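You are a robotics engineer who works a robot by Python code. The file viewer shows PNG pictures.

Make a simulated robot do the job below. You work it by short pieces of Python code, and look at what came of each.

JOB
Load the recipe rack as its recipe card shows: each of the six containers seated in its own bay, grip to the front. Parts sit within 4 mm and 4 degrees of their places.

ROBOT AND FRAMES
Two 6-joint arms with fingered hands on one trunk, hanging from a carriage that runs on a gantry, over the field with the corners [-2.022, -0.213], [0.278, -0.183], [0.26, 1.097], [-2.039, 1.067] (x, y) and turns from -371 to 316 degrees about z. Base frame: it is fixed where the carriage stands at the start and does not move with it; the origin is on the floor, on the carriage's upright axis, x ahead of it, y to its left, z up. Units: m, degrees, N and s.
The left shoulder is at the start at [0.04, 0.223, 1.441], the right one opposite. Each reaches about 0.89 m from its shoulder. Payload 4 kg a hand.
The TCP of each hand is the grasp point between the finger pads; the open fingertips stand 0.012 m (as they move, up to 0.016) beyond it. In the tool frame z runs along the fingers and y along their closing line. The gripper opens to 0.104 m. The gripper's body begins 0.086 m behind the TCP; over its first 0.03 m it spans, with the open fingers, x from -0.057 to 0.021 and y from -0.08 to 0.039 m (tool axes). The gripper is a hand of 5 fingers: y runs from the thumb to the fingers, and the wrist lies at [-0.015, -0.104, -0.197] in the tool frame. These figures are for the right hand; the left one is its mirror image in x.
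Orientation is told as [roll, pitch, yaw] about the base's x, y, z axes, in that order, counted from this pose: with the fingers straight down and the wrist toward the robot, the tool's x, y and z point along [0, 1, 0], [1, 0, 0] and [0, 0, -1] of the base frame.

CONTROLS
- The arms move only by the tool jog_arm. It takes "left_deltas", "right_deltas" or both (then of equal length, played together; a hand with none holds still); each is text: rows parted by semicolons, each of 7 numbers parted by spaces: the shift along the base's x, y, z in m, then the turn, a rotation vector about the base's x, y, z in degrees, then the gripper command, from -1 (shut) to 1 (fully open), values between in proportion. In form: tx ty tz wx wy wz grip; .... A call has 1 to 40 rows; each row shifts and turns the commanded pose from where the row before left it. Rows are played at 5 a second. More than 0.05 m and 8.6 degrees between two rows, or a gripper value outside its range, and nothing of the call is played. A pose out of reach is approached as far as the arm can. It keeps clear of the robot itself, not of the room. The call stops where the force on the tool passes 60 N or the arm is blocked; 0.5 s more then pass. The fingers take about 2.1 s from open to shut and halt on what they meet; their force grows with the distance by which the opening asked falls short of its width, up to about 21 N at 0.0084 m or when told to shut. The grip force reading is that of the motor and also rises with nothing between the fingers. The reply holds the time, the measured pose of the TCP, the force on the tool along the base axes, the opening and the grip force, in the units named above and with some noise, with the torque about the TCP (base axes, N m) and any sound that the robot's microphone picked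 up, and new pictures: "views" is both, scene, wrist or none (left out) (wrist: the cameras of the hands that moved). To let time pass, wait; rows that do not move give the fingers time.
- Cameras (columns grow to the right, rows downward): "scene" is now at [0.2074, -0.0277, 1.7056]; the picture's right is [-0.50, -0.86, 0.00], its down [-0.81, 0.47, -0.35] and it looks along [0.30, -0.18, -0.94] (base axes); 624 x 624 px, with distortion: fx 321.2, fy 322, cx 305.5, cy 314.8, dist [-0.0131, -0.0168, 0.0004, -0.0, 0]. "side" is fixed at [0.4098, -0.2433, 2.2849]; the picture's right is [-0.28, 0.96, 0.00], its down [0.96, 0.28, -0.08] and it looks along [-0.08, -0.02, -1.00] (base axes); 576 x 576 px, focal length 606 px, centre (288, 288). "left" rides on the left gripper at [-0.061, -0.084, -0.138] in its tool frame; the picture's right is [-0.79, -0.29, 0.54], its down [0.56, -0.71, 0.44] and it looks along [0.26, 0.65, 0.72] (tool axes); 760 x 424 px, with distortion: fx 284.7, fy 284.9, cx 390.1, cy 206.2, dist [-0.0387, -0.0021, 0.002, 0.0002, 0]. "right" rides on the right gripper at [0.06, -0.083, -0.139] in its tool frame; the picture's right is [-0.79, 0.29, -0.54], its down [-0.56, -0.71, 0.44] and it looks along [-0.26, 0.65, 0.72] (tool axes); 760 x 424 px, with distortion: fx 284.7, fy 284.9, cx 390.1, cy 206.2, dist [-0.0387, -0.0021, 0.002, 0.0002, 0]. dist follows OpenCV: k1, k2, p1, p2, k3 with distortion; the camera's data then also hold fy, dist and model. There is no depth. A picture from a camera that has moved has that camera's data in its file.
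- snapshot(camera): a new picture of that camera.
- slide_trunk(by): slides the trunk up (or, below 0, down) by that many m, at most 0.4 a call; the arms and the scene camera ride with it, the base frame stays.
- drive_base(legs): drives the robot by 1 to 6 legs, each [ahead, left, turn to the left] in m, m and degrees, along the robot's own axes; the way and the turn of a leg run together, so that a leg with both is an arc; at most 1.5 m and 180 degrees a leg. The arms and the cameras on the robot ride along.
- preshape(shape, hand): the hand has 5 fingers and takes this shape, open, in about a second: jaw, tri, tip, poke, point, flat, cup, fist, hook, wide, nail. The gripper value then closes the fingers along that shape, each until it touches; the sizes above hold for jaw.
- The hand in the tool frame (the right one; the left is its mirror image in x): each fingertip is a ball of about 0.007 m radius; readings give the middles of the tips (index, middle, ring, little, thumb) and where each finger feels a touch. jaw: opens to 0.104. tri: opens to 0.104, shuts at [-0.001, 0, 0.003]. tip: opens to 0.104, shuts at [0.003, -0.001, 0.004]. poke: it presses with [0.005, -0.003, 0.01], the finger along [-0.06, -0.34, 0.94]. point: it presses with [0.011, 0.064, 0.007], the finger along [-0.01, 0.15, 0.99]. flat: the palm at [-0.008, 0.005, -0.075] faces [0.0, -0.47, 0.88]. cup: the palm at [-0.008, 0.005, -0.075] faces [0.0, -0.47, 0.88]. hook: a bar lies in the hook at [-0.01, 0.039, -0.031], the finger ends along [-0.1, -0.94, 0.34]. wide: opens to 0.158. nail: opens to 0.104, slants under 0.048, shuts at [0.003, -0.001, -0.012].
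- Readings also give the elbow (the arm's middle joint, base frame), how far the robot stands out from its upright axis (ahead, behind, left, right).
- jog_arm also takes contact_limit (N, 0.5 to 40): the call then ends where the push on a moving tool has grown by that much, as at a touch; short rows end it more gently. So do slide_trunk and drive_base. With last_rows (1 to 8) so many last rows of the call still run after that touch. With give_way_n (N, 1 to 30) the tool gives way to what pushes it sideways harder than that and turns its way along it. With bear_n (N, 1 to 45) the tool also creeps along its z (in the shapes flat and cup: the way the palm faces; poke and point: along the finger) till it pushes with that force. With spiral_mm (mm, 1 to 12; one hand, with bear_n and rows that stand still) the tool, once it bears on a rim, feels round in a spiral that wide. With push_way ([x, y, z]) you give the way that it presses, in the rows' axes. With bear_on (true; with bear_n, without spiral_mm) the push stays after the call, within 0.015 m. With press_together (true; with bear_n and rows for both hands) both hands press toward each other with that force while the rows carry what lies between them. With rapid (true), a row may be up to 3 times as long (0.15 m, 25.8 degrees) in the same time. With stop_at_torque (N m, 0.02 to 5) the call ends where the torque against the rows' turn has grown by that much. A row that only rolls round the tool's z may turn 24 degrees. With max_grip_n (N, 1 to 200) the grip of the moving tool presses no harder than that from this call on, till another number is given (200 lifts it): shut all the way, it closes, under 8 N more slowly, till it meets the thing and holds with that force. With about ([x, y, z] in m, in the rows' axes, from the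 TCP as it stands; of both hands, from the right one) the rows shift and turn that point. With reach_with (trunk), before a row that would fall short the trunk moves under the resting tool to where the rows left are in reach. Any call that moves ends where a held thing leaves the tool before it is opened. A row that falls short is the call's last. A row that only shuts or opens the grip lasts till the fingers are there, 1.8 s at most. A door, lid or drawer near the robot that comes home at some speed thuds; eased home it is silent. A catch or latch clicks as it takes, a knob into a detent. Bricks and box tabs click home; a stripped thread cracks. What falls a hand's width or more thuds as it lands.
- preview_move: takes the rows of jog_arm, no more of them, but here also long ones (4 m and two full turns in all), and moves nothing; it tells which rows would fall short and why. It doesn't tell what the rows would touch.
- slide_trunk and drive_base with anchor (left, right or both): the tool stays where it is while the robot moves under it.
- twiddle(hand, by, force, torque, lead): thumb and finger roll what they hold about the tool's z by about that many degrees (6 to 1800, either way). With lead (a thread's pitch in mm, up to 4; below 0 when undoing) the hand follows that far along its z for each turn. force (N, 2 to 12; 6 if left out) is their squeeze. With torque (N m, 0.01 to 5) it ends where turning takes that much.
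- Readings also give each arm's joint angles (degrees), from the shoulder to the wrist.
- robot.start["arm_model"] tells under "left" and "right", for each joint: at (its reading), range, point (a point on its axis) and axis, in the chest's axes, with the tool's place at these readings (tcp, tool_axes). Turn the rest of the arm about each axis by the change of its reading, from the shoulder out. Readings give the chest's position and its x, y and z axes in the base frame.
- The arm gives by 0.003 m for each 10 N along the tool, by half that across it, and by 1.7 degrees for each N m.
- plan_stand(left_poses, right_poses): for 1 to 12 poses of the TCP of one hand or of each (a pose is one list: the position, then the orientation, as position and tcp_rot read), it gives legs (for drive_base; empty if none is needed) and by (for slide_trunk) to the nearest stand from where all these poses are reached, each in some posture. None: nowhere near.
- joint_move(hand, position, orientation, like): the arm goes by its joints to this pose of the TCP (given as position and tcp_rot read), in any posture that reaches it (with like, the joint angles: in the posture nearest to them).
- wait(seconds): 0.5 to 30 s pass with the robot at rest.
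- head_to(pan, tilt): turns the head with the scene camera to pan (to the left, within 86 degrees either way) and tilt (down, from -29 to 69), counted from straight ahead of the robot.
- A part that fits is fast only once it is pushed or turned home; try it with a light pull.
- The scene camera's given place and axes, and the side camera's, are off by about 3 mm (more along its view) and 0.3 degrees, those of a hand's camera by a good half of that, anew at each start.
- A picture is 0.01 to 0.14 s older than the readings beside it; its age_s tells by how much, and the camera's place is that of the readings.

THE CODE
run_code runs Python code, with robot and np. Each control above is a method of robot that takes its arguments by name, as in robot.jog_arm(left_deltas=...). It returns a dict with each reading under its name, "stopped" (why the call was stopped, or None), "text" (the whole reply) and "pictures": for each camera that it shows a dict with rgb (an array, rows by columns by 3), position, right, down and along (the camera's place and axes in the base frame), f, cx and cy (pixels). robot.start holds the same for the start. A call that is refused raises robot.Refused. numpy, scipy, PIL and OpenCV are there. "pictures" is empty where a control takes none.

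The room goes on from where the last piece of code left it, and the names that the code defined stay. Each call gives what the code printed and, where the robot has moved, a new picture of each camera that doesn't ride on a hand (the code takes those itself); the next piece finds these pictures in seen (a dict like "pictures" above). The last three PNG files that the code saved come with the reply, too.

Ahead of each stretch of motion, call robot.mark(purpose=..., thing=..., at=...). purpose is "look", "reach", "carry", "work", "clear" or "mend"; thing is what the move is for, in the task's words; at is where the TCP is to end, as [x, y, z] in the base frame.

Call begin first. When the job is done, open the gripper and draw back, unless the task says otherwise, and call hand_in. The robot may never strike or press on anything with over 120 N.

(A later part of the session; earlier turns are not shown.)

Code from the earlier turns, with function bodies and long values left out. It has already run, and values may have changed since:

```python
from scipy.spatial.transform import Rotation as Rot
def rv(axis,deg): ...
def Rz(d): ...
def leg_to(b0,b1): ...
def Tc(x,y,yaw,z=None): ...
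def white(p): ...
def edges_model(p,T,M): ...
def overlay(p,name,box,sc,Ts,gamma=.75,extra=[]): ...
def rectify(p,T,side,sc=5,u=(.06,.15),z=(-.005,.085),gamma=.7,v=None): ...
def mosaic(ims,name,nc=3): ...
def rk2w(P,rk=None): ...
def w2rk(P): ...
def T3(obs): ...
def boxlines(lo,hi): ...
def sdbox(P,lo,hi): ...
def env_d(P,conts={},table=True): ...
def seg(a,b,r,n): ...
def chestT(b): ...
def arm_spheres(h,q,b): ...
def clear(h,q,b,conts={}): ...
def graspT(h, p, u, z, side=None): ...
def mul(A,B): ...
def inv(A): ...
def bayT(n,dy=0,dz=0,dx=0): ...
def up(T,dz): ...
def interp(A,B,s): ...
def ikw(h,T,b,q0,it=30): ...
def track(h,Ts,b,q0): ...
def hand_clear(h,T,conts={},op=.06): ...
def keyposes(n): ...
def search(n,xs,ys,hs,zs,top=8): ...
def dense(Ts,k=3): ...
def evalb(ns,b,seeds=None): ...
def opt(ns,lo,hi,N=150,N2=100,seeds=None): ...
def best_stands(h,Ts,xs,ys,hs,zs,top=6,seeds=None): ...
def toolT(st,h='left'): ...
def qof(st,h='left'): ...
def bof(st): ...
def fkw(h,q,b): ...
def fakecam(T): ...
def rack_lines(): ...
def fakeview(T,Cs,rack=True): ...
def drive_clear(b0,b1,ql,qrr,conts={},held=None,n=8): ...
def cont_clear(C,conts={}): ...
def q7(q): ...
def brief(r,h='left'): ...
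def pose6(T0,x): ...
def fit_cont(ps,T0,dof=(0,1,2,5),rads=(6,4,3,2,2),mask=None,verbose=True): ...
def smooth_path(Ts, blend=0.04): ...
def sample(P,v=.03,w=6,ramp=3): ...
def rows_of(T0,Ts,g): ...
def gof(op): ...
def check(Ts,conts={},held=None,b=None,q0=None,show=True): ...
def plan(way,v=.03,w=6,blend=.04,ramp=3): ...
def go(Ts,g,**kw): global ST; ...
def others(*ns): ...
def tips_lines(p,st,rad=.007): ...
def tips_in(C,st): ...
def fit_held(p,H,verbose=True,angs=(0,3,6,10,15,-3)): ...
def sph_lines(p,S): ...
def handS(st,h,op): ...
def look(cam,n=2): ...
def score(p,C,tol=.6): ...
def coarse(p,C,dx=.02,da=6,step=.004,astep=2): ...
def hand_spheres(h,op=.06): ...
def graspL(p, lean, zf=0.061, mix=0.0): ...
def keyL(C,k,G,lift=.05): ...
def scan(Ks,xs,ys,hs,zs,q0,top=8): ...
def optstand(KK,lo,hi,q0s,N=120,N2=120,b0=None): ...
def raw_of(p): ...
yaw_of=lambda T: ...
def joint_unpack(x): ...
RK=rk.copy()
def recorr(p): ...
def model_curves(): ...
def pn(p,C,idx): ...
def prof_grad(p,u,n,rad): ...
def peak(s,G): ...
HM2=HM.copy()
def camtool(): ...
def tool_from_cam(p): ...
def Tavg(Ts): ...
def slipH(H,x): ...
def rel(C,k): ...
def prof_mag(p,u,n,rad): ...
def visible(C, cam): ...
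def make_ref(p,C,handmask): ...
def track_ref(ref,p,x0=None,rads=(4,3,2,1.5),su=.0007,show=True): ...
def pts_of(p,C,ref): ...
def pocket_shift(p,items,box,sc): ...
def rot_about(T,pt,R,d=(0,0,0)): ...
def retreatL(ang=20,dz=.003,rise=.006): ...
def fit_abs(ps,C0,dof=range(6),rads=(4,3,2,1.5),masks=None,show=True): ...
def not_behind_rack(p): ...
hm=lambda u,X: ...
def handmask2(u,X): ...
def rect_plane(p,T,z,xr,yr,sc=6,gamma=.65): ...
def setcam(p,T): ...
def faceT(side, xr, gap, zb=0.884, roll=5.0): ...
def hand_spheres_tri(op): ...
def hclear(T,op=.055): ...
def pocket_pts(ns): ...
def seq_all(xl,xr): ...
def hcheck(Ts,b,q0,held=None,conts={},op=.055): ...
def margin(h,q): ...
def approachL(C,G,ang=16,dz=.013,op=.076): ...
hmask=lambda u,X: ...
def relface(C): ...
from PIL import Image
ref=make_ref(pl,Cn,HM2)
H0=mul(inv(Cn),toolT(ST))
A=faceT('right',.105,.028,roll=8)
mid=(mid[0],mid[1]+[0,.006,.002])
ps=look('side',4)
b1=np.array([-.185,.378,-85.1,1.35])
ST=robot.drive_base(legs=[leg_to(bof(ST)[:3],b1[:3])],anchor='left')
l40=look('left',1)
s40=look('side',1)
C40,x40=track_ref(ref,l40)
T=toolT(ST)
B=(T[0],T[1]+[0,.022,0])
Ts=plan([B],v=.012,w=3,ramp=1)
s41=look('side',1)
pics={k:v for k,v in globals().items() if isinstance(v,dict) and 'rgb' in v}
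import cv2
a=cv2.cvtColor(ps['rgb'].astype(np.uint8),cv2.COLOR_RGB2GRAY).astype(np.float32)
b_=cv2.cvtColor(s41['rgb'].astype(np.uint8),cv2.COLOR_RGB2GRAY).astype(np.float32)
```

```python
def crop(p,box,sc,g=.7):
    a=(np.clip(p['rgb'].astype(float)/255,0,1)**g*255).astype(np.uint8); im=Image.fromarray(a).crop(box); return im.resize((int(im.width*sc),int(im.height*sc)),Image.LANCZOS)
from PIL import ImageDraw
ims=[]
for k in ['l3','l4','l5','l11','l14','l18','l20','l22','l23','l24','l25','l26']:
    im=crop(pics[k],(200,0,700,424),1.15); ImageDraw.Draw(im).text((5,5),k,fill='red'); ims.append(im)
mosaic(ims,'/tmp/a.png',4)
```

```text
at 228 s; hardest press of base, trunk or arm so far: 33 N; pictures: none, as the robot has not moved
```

View /tmp/a.png

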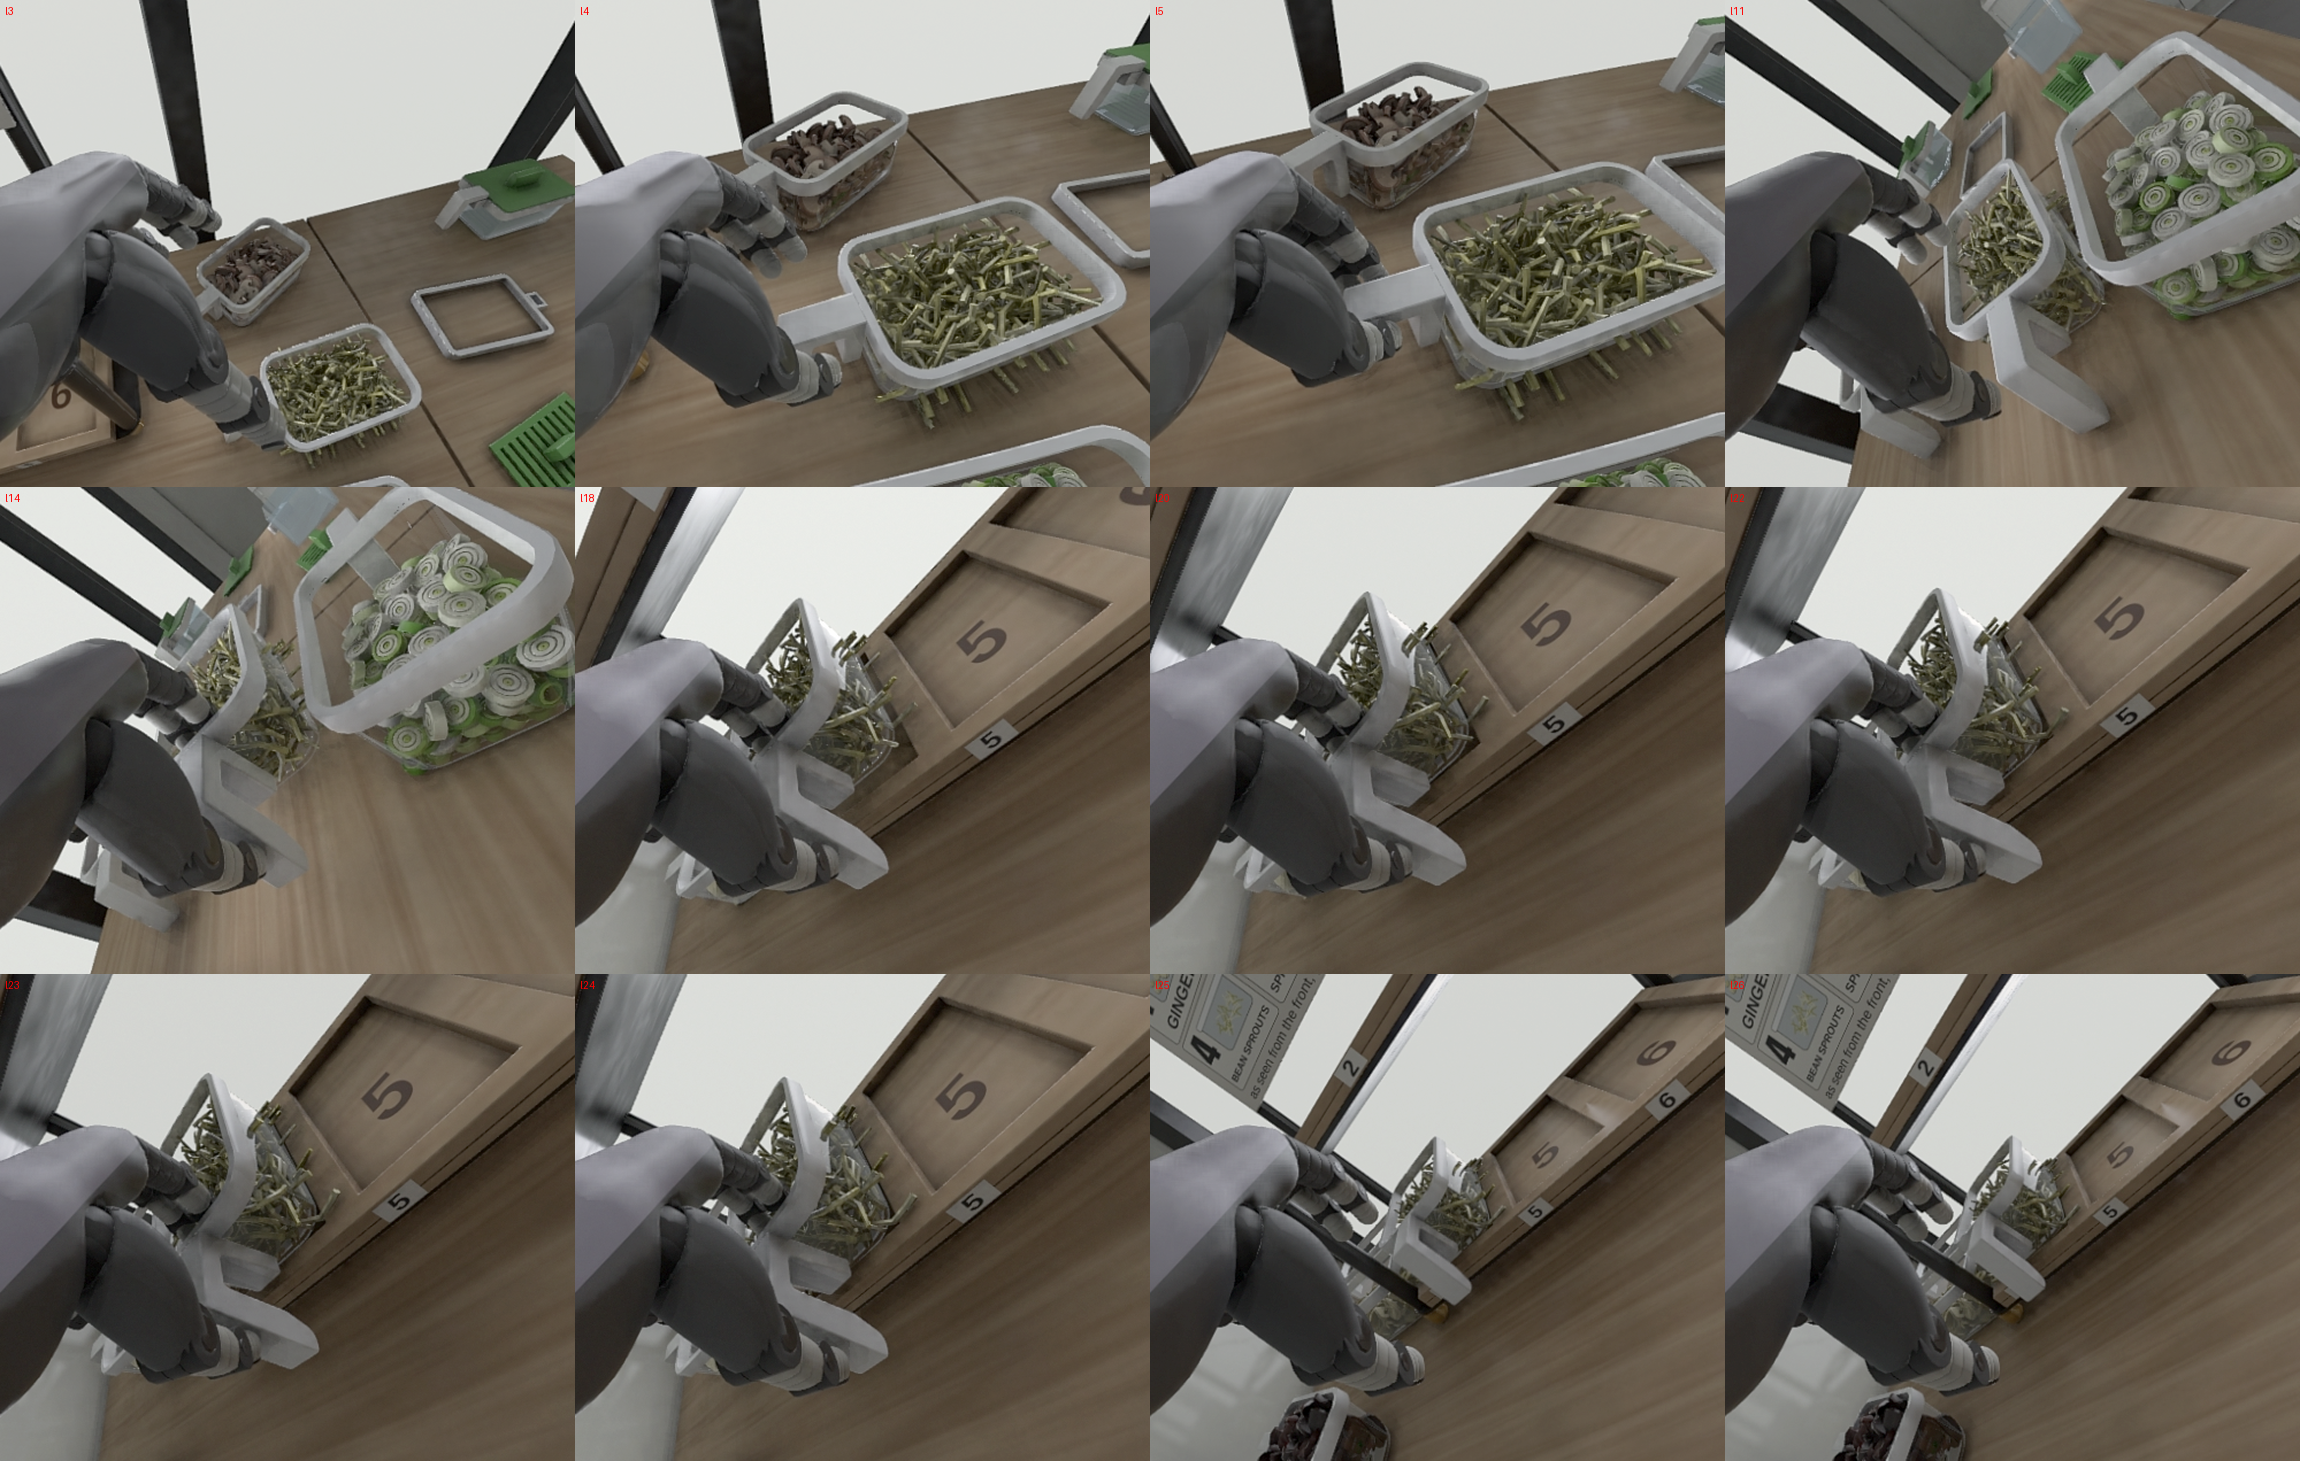

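```python
ims=[]
for k,box in [('l20',(380,90,520,260)),('l22',(380,90,520,260)),('l24',(380,90,520,260)),('l26',(410,130,520,264)),('l27',(410,130,520,264)),('l31',(380,90,520,260))]:
    im=crop(pics[k],box,700/(box[2]-box[0])); ImageDraw.Draw(im).text((5,5),k,fill='red'); ims.append(im)
mosaic(ims,'/tmp/b.png',3)
```

```text
at 228 s; hardest press of base, trunk or arm so far: 33 N; pictures: none, as the robot has not moved
```

View /tmp/b.png

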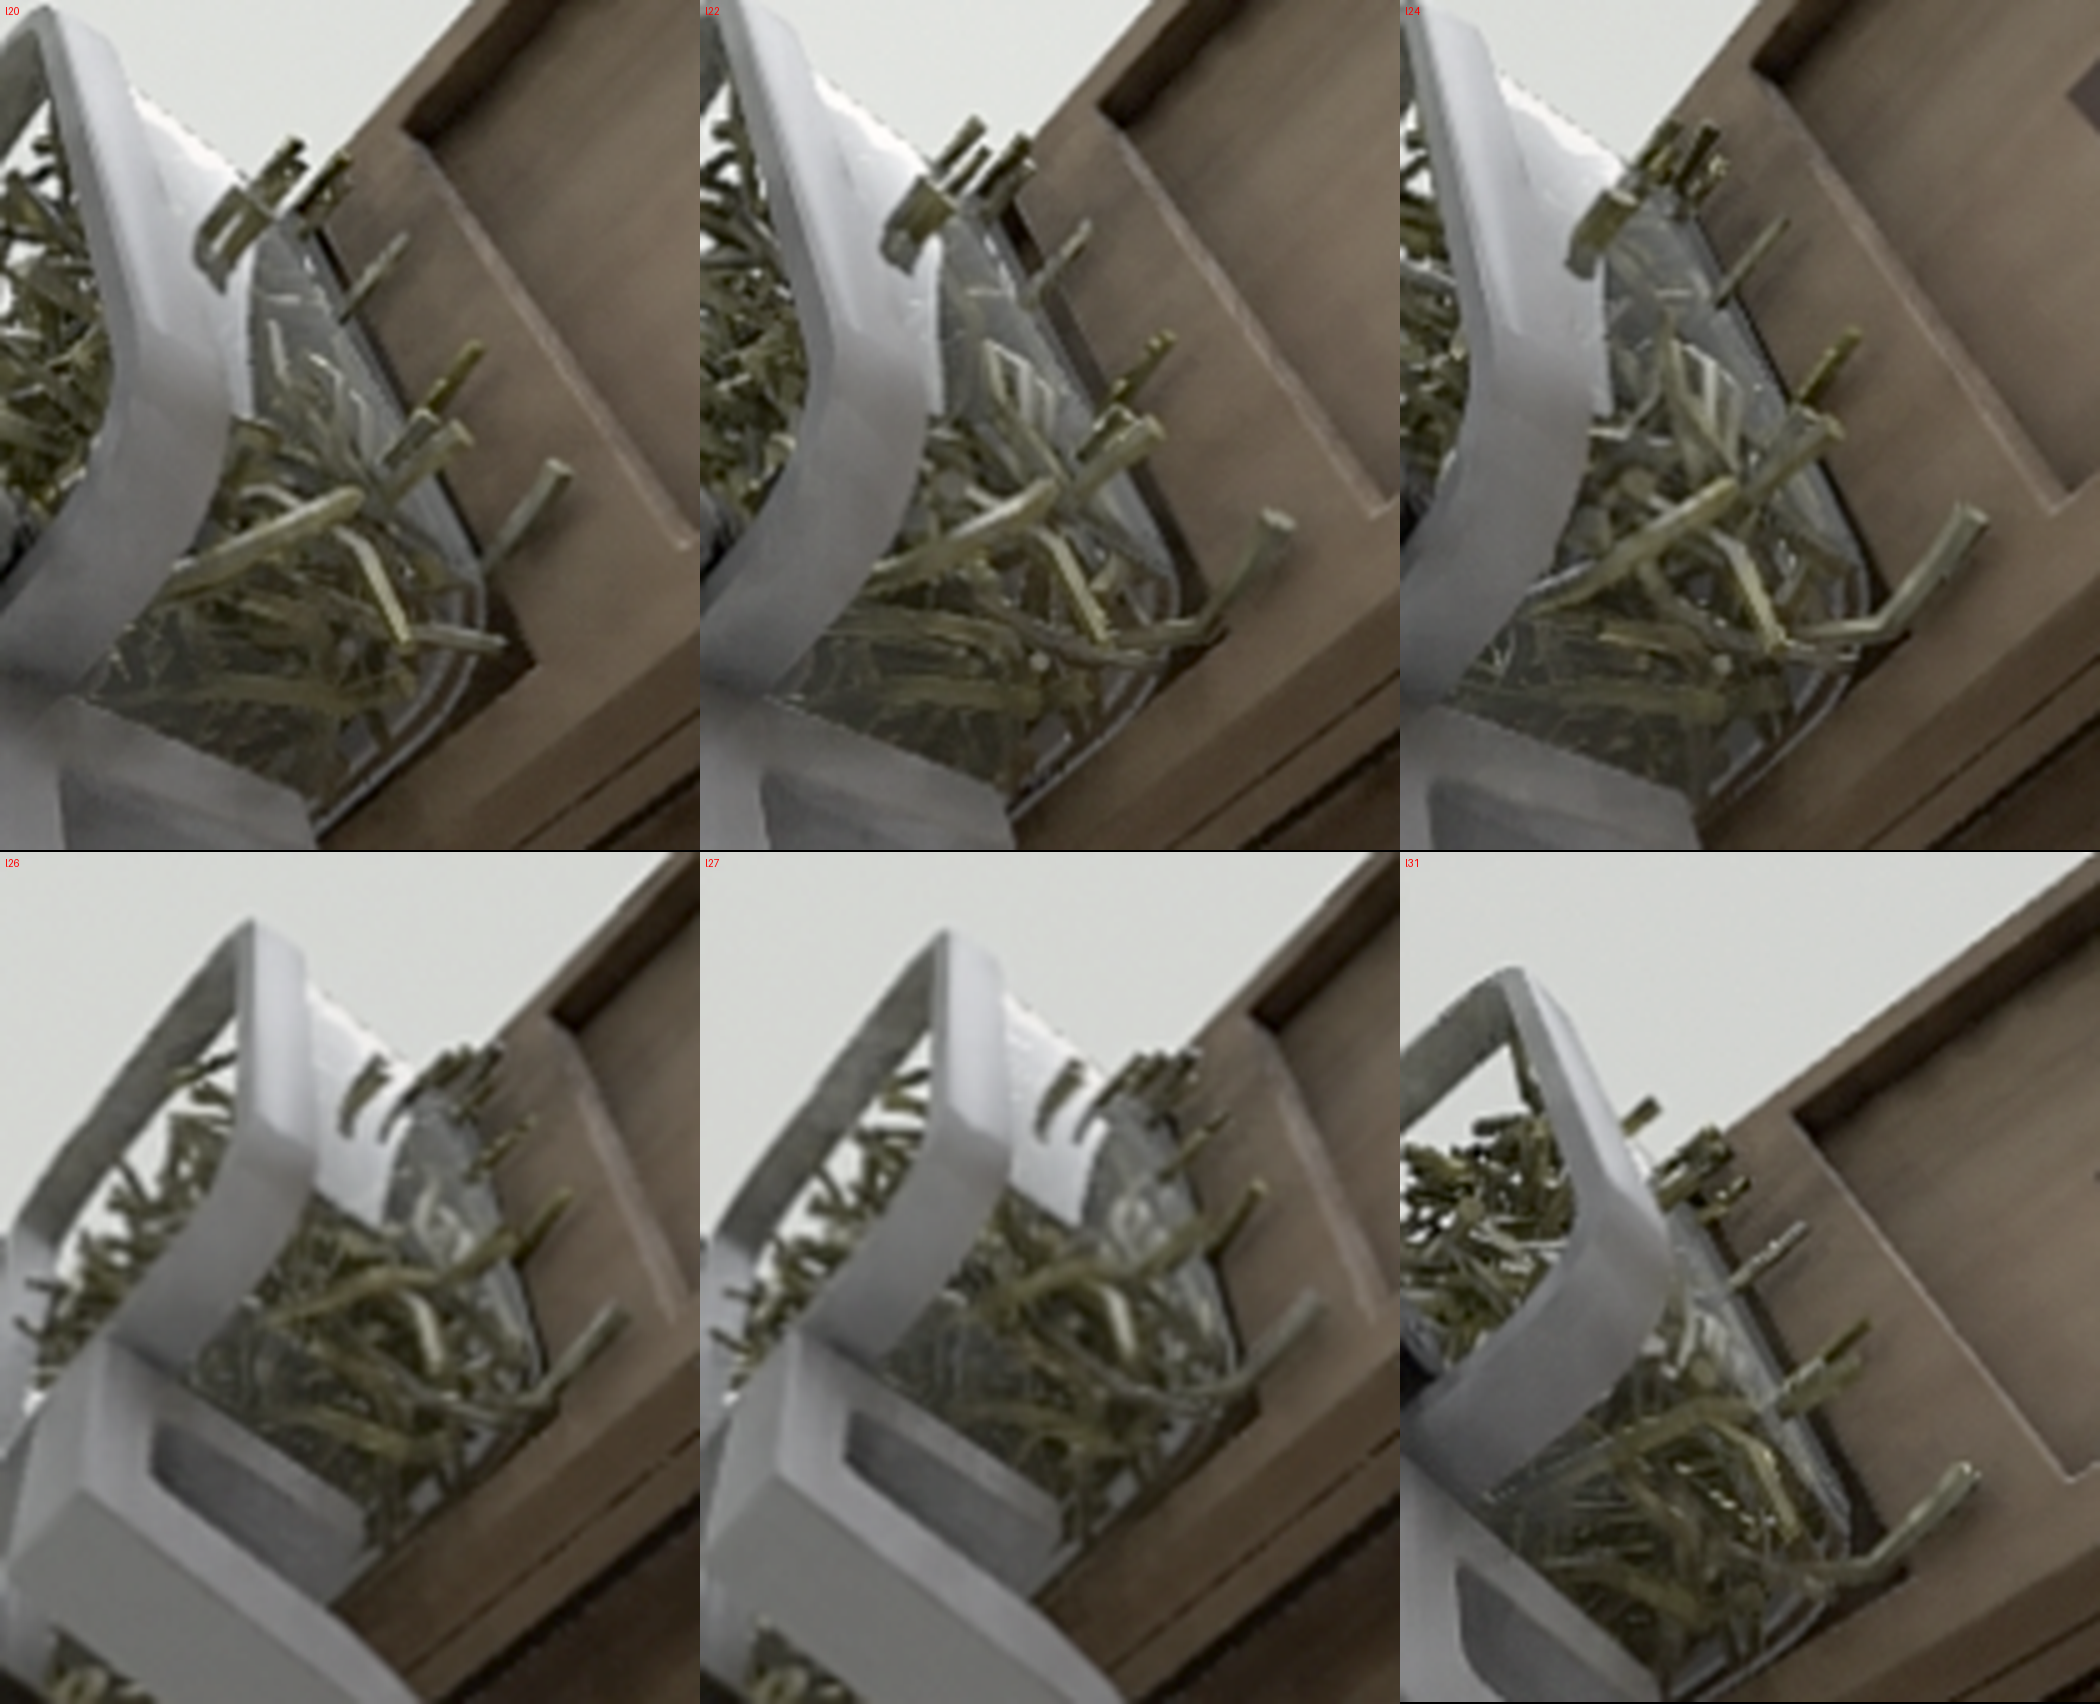

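```python
l42=look('left',1); C42,x42=track_ref(ref,l42,x40); relface(C42); print(tips_in(C42,ST))
H1=slipH(H0,x42); print('p',np.degrees(np.arcsin(H1[0][2,1])).round(1), 'yaw',np.degrees(np.arctan2(H1[0][1,1],-H1[0][0,1])).round(1),'lean',np.degrees(np.arcsin(H1[0][2,0])).round(1))
def pitched(C,a,u=.071): return rot_about(C,C[0]@[u,0,0]+C[1],rv(C[0][:,1],a))
def path4(C,k=4):
    return [Tc(.365,-.095,165,.905),Tc(.37,-.085,130,.922),pitched(bayT(k,.165,.012),2),pitched(bayT(k,.08,.011),2),pitched(bayT(k,.0,.008),3),bayT(k,0,-.002),bayT(k,0,-.009)]
Cs=path4(C42); K=dense([toolT(ST)]+[mul(c,H1) for c in Cs],3)
r_=hcheck(K,bof(ST),qof(ST),H1,others('sprouts'))
if r_: print(r_[0][::3].round())
```

```text
track: inliers 57 of 212 slip mm [1.4 1.7 2.6] deg [-0.92  0.59 -3.36]
foot gaps (R front,R back,L front,L back,B r,B l) [ 44.7  37.2 127.9 120.4  48.4 107.9] z [0.8893 0.8922 0.8792 0.8821 0.891  0.8838]
[[ 70.7   2.7  48.6]
 [ 70.8 -14.6  54.1]
 [127.6  -2.6 112.3]
 [135.3 -17.2 119. ]
 [138.4   1.1  34.1]]
p 16.2 yaw -11.2 lean 14.1
rows 22 margin 15 maxstep 17.4 end [ 21.  23.  78.   3. -47.   5.] {'rack': -0.001, 'table': 0.047, 'ginger': 0.073, 'c:rack': -0.009, 'c:table': 0.016, 'c:tomato': 0.072, 'c:ginger': 0.045}
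[[  33.   -1.   56.  -54. -100.   90.]
 [  22.   -1.   76.  -57. -100.   69.]
 [  -2.   11.  111.  -37.  -82.   42.]
 [ -20.   50.  110.   -0.  -43.   43.]
 [   3.   33.   98.    6.  -49.   17.]
 [  19.   24.   81.    3.  -46.    7.]
 [  21.   23.   79.    3.  -48.    5.]
 [  21.   23.   78.    3.  -47.    5.]]
at 232 s; hardest press of base, trunk or arm so far: 33 N; pictures: none, as the robot has not moved
```

```python
def refit(pl_,ps_,psc_,Cg,starts):
    out=[]
    for d in starts:
        C=rot_about(Cg,toolT(ST)[1],Cg[0]@Rot.from_rotvec(np.radians(d)).as_matrix()@Cg[0].T)
        pp=[p for p in (pl_,ps_,psc_) if p is not None]; mm=[not_behind_rack(p) if p['cam']!='left' else None for p in pp]
        C=fit_abs(pp,C,rads=(6,4,3,2,1.5),masks=mm,show=False)
        rf=make_ref(pl_,C,HM2); sc=int((np.abs(rf['off'])<1).sum()); out.append((sc,C)); print(sc,C[1].round(4),Rot.from_matrix(C[0]).as_euler('xyz',degrees=True).round(1))
    return max(out,key=lambda o:o[0])[1]
s42=look('side',1); c42=look('scene',1); l42=look('left',1)
C42=refit(l42,s42,c42,mul(toolT(ST),inv(H0)),[(0,0,0),(0,-3,0),(0,0,3),(-3,-3,3)])
mosaic([overlay(l42,'/tmp/a.png',(300,40,600,380),3,[C42]),overlay(s42,'/tmp/a.png',(290,260,410,400),7,[C42])],'/tmp/a.png',2)
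print(tips_in(C42,ST))
```

```text
73 [ 0.3642 -0.1278  0.879 ] [  12.6   -1.7 -178.5]
46 [ 0.3621 -0.1277  0.8757] [  8.6  -2.8 178.5]
94 [ 0.3648 -0.1222  0.8769] [  11.3   -1.7 -177.7]
53 [ 0.361 -0.117  0.873] [   3.8   -4.3 -177.8]
[[ 69.7   9.1  52.9]
 [ 68.4  -7.8  59.7]
 [128.5   2.9 114.8]
 [135.1 -11.8 122.3]
 [136.2  -0.3  36.2]]
at 237 s; hardest press of base, trunk or arm so far: 33 N; pictures: a.png
```

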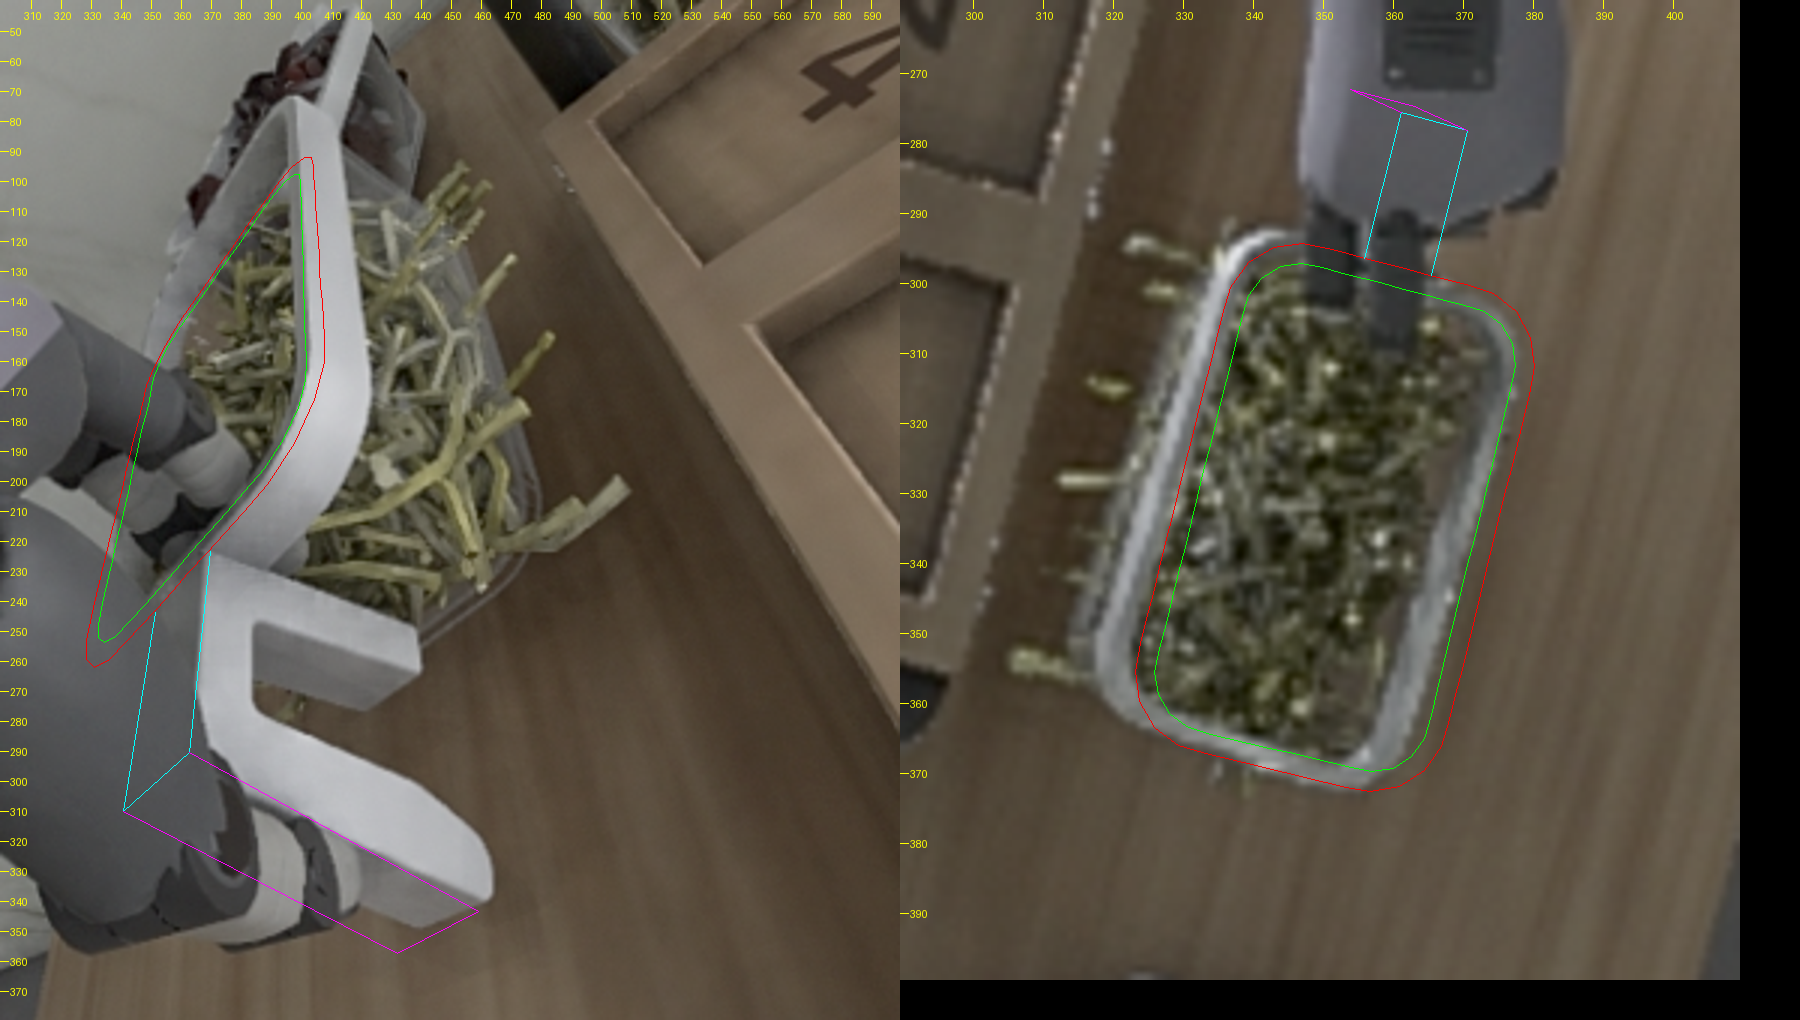

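```python
C42=refit(l42,s42,c42,mul(toolT(ST),inv(H0)),[(3,3,-2),(5,5,-3),(6,3,-1),(3,6,-3)])
mosaic([overlay(l42,'/tmp/a.png',(300,40,600,380),3,[C42]),overlay(s42,'/tmp/a.png',(290,260,410,400),7,[C42])],'/tmp/c.png',2)
print(tips_in(C42,ST))
def holdinfo(H): print('p',np.degrees(np.arcsin(H[0][2,1])).round(1), 'yaw',np.degrees(np.arctan2(H[0][1,1],-H[0][0,1])).round(1),'lean',np.degrees(np.arcsin(H[0][2,0])).round(1),H[1].round(4))
H1=mul(inv(C42),toolT(ST)); holdinfo(H1)
```

```text
146 [ 0.3704 -0.1336  0.8872] [ 14.7   4.4 177.9]
142 [ 0.3706 -0.1336  0.8871] [ 14.7   4.4 177.8]
144 [ 0.3704 -0.1336  0.8872] [ 14.7   4.4 177.9]
143 [ 0.3706 -0.1335  0.8871] [ 14.6   4.4 177.9]
[[ 70.3   5.8  51.1]
 [ 70.1 -10.6  58.9]
 [123.8   9.1 117.8]
 [131.   -4.4 126.9]
 [138.6   2.3  40.6]]
p 14.4 yaw -8.8 lean 22.1 [0.1021 0.005  0.0499]
at 237 s; hardest press of base, trunk or arm so far: 33 N; pictures: a.png, c.png
```

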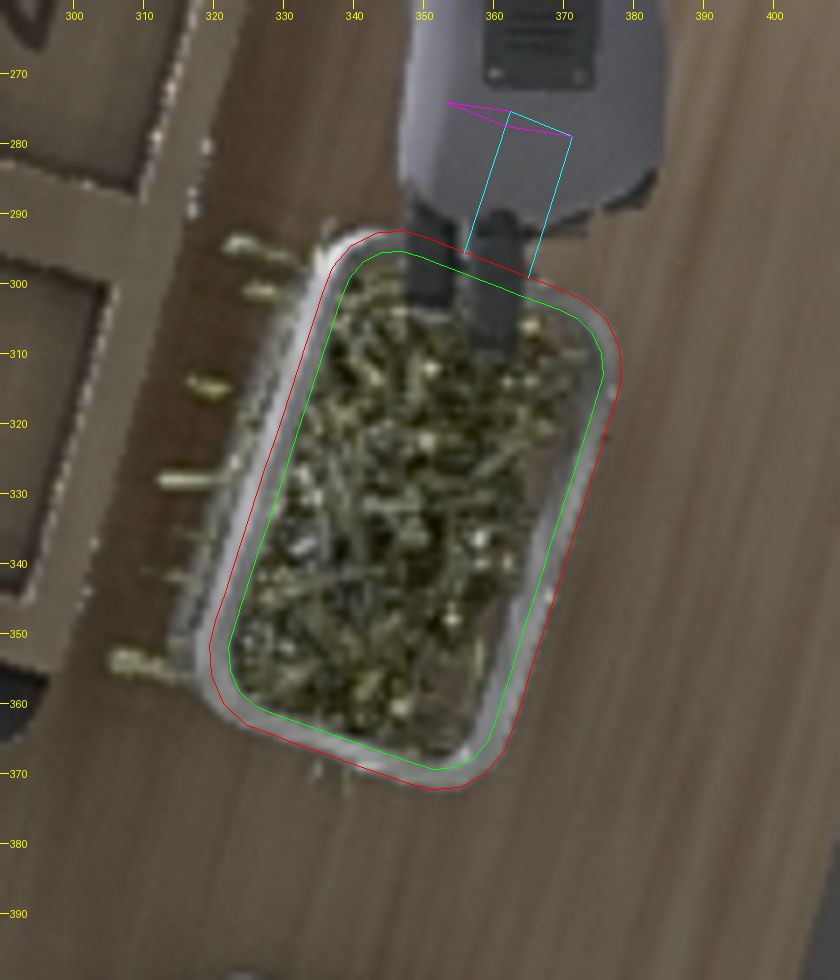

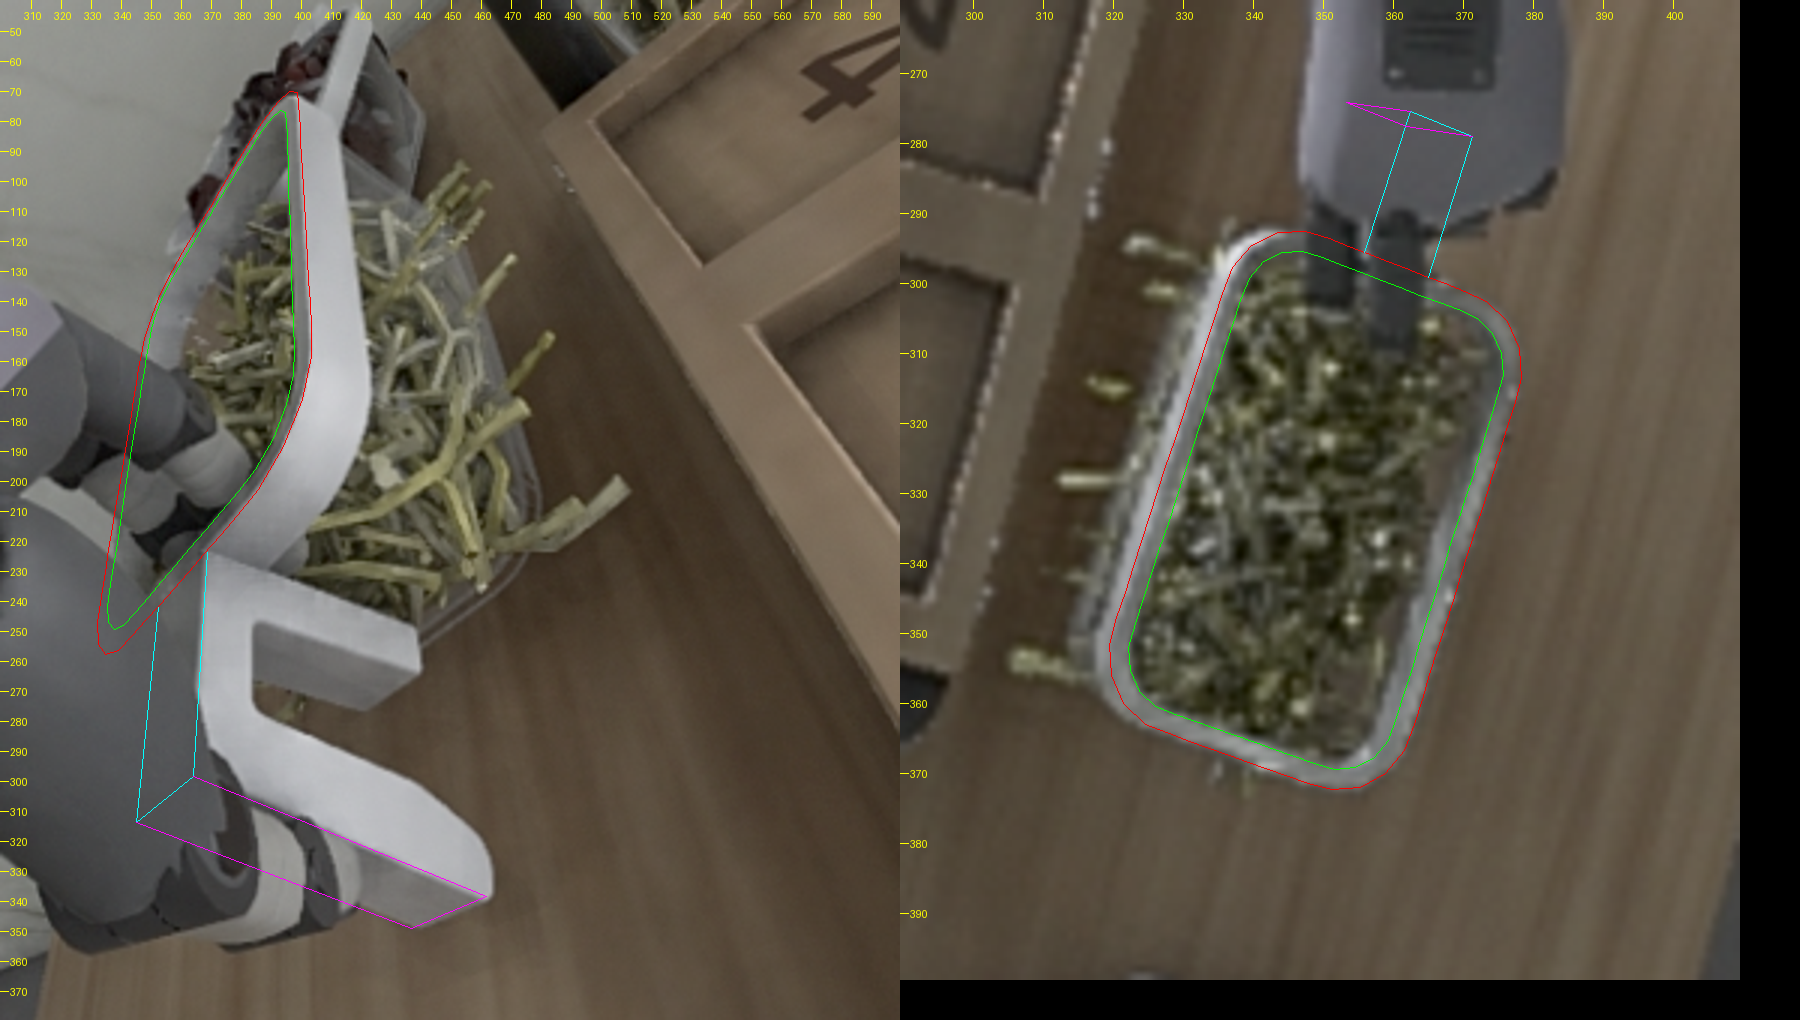

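View /tmp/c.png

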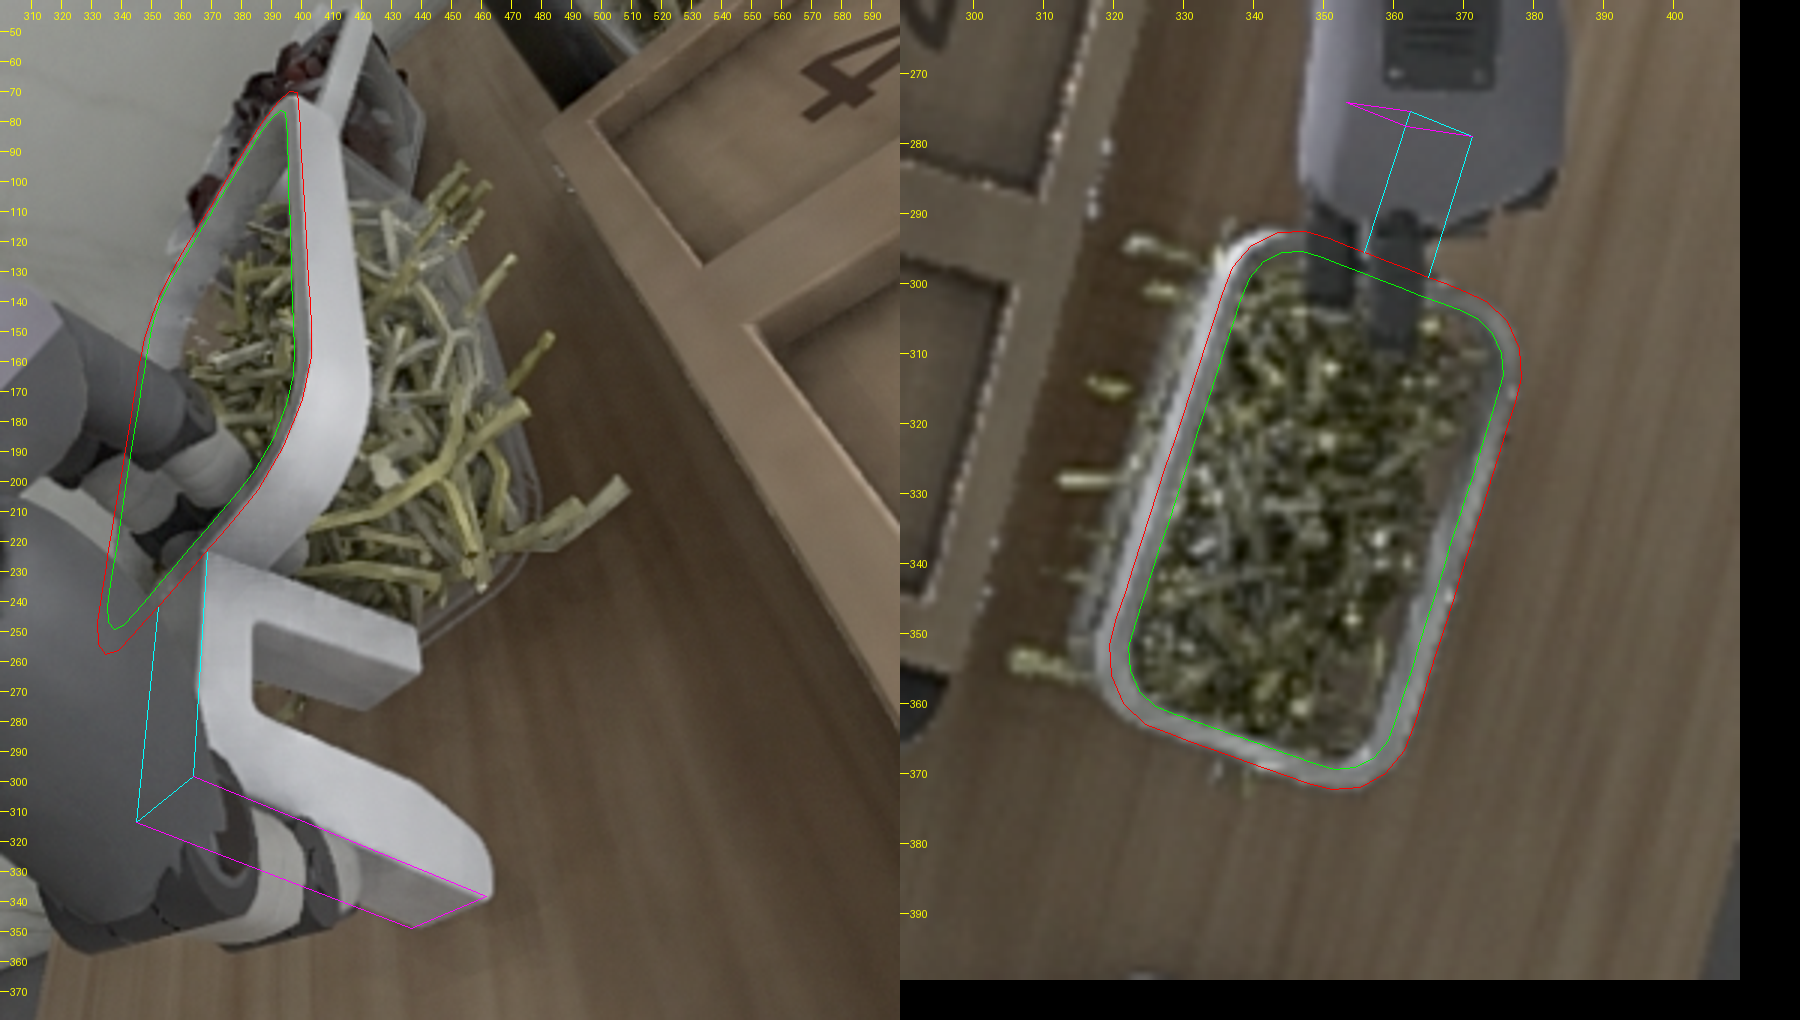

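```python
ref=make_ref(l42,C42,HM2)
def rolled(C,a): return rot_about(C,C[0]@[0,0,.045]+C[1],rv(C[0][:,0],a))
Cs=[rolled(Tc(.372,-.108,160,.905),11),rolled(Tc(.376,-.10,128,.922),5),pitched(bayT(4,.178,.012),1),pitched(bayT(4,.08,.011),2),pitched(bayT(4,.0,.008),3),bayT(4,0,-.002),bayT(4,0,-.009)]
Ts1=plan([mul(c,H1) for c in Cs[:3]],v=.03,w=7,blend=.04)
r_=hcheck(Ts1,bof(ST),qof(ST),H1,others('sprouts'))
for T,q in list(zip(Ts1,r_[0]))[::2]: print(q.round(),round(clear('left',q,bof(ST))['rack'],3),cont_clear(mul(T,inv(H1))))
K=dense([mul(c,H1) for c in Cs[2:]],3)
r2=hcheck(K,bof(ST),r_[0][-1],H1,others('sprouts'))
print([hclear(T) for T in K[-7:]])
```

```text
rows 16 margin 16 maxstep 8.8 end [-20.  46. 113.  -5. -50.  36.] {'rack': 0.006, 'table': 0.05, 'c:rack': 0.022, 'c:table': 0.015, 'c:tomato': 0.066, 'c:ginger': 0.076}
[ 32.  -1.  59. -54. -99.  88.] 0.006 {'rack': 0.035, 'wall': 0.358, 'window': 0.354, 'table': 0.015}
[ 26.  -0.  71. -53. -98.  75.] 0.017 {'rack': 0.035, 'wall': 0.351, 'window': 0.354, 'table': 0.026}
[ 17.   2.  87. -49. -94.  59.] 0.065 {'rack': 0.036, 'wall': 0.345, 'window': 0.351, 'table': 0.041}
[ 10.   6.  99. -44. -88.  47.] 0.117 {'rack': 0.035, 'wall': 0.343, 'window': 0.345, 'table': 0.05}
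[  2.  12. 108. -34. -83.  37.] 0.142 {'rack': 0.035, 'wall': 0.349, 'window': 0.341, 'table': 0.057}
[ -5.  22. 113. -23. -74.  33.] 0.145 {'rack': 0.027, 'wall': 0.356, 'window': 0.33, 'table': 0.059}
[-13.  35. 114. -11. -62.  33.] 0.146 {'rack': 0.022, 'wall': 0.367, 'window': 0.324, 'table': 0.059}
[-18.  44. 113.  -5. -52.  35.] 0.148 {'rack': 0.022, 'wall': 0.377, 'window': 0.325, 'table': 0.059}
rows 13 margin 31 maxstep 10.7 end [ 21.  20.  77.  -6. -48.   3.] {'rack': 0.01, 'table': 0.068, 'ginger': 0.076, 'c:rack': -0.009, 'c:table': 0.038, 'c:ginger': 0.045}
[(0.01, -25), (0.011, -25), (0.013, -25), (0.014, -26), (0.016, -26), (0.018, -26), (0.02, -26)]
at 237 s; hardest press of base, trunk or arm so far: 33 N; pictures: none, as the robot has not moved
```

```python
def track_multi(ref,p,x0,starts=((0,0,0),(3,0,0),(3,2,0),(6,2,-1),(-2,-1,0),(0,0,-2))):
    best=None
    for d in starts:
        x=np.array(x0,float).copy(); x[3:]+=np.radians(d)
        C,x=track_ref(ref,p,x,show=False)
        u,n=pn(p,C,ref['idx']); u=u+n*ref['off'][:,None]; s,G=prof_mag(p,u,n,1.5); off,mag,ok=peak(s,G); sc=int((ok&(mag>2)&(np.abs(off)<.7)).sum())
        if best is None or sc>best[0]: best=(sc,C,x)
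        if sc>.8*len(ref['idx']): break
    print('track: inliers',best[0],'of',len(ref['idx']),'slip mm',(best[2][:3]*1000).round(1),'deg',np.degrees(best[2][3:]).round(2)); return best[1],best[2],best[0]/len(ref['idx'])
robot.mark(purpose="carry",thing="bean sprouts container",at=list(map(float,mul(bayT(4,0,-.009),H1)[1])))
r=go(Ts1,-1)
l43=look('left',1); s43=look('side',1)
C43,x43,qf=track_multi(ref,l43,np.zeros(6)); rel(C43,4); H2=slipH(H1,x43); holdinfo(H2); print(tips_in(C43,ST))
mosaic([overlay(l43,'/tmp/a.png',(300,40,600,380),3,[C43],extra=rack_lines(RK) if False else []),overlay(s43,'/tmp/a.png',(300,280,440,400),7,[C43])],'/tmp/c.png',2)
```

```text
t 241.7 stopped: None | pos [0.3735, -0.0211, 0.9683] rot [22.7, -15.2, -79.6] F [-0.2, 0.4, -3.4] M [0.23, 0.09, 0.2] open 0.0479 20.9 q [-19.3, 45.9, 0.0, 112.9, -4.7, -50.7, 35.5] base [-0.1824, 0.3781, -84.8] 1.349
    left_touch: [[-0.0081, 0.0277, 0.0037], [0.0105, 0.0297, 0.0043], -, -, [0.0016, -0.0321, 0.0054]]
    left joints allow a turn about the tool's z of: [120.0, -130.0]
   err mm [ 1.2  0.1 -0. ] deg [0.21 0.04 0.77]
track: inliers 137 of 215 slip mm [-0.4  4.7  0.8] deg [-3.16  1.31  8.19]
vs bay 4 : out 180.0  right -14.7  up 17.2 mm; roll -2.77 pitch 2.44 yaw 8.59
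p 12.8 yaw -1.3 lean 19.2 [0.1018 0.0003 0.0489]
[[ 67.5   6.2  49.8]
 [ 68.  -11.3  55.9]
 [120.8  -1.5 117.1]
 [125.9 -16.3 125.5]
 [136.1  -0.4  38.1]]
at 243 s; hardest press of base, trunk or arm so far: 33 N; pictures: scene, side, a.png, c.png
```

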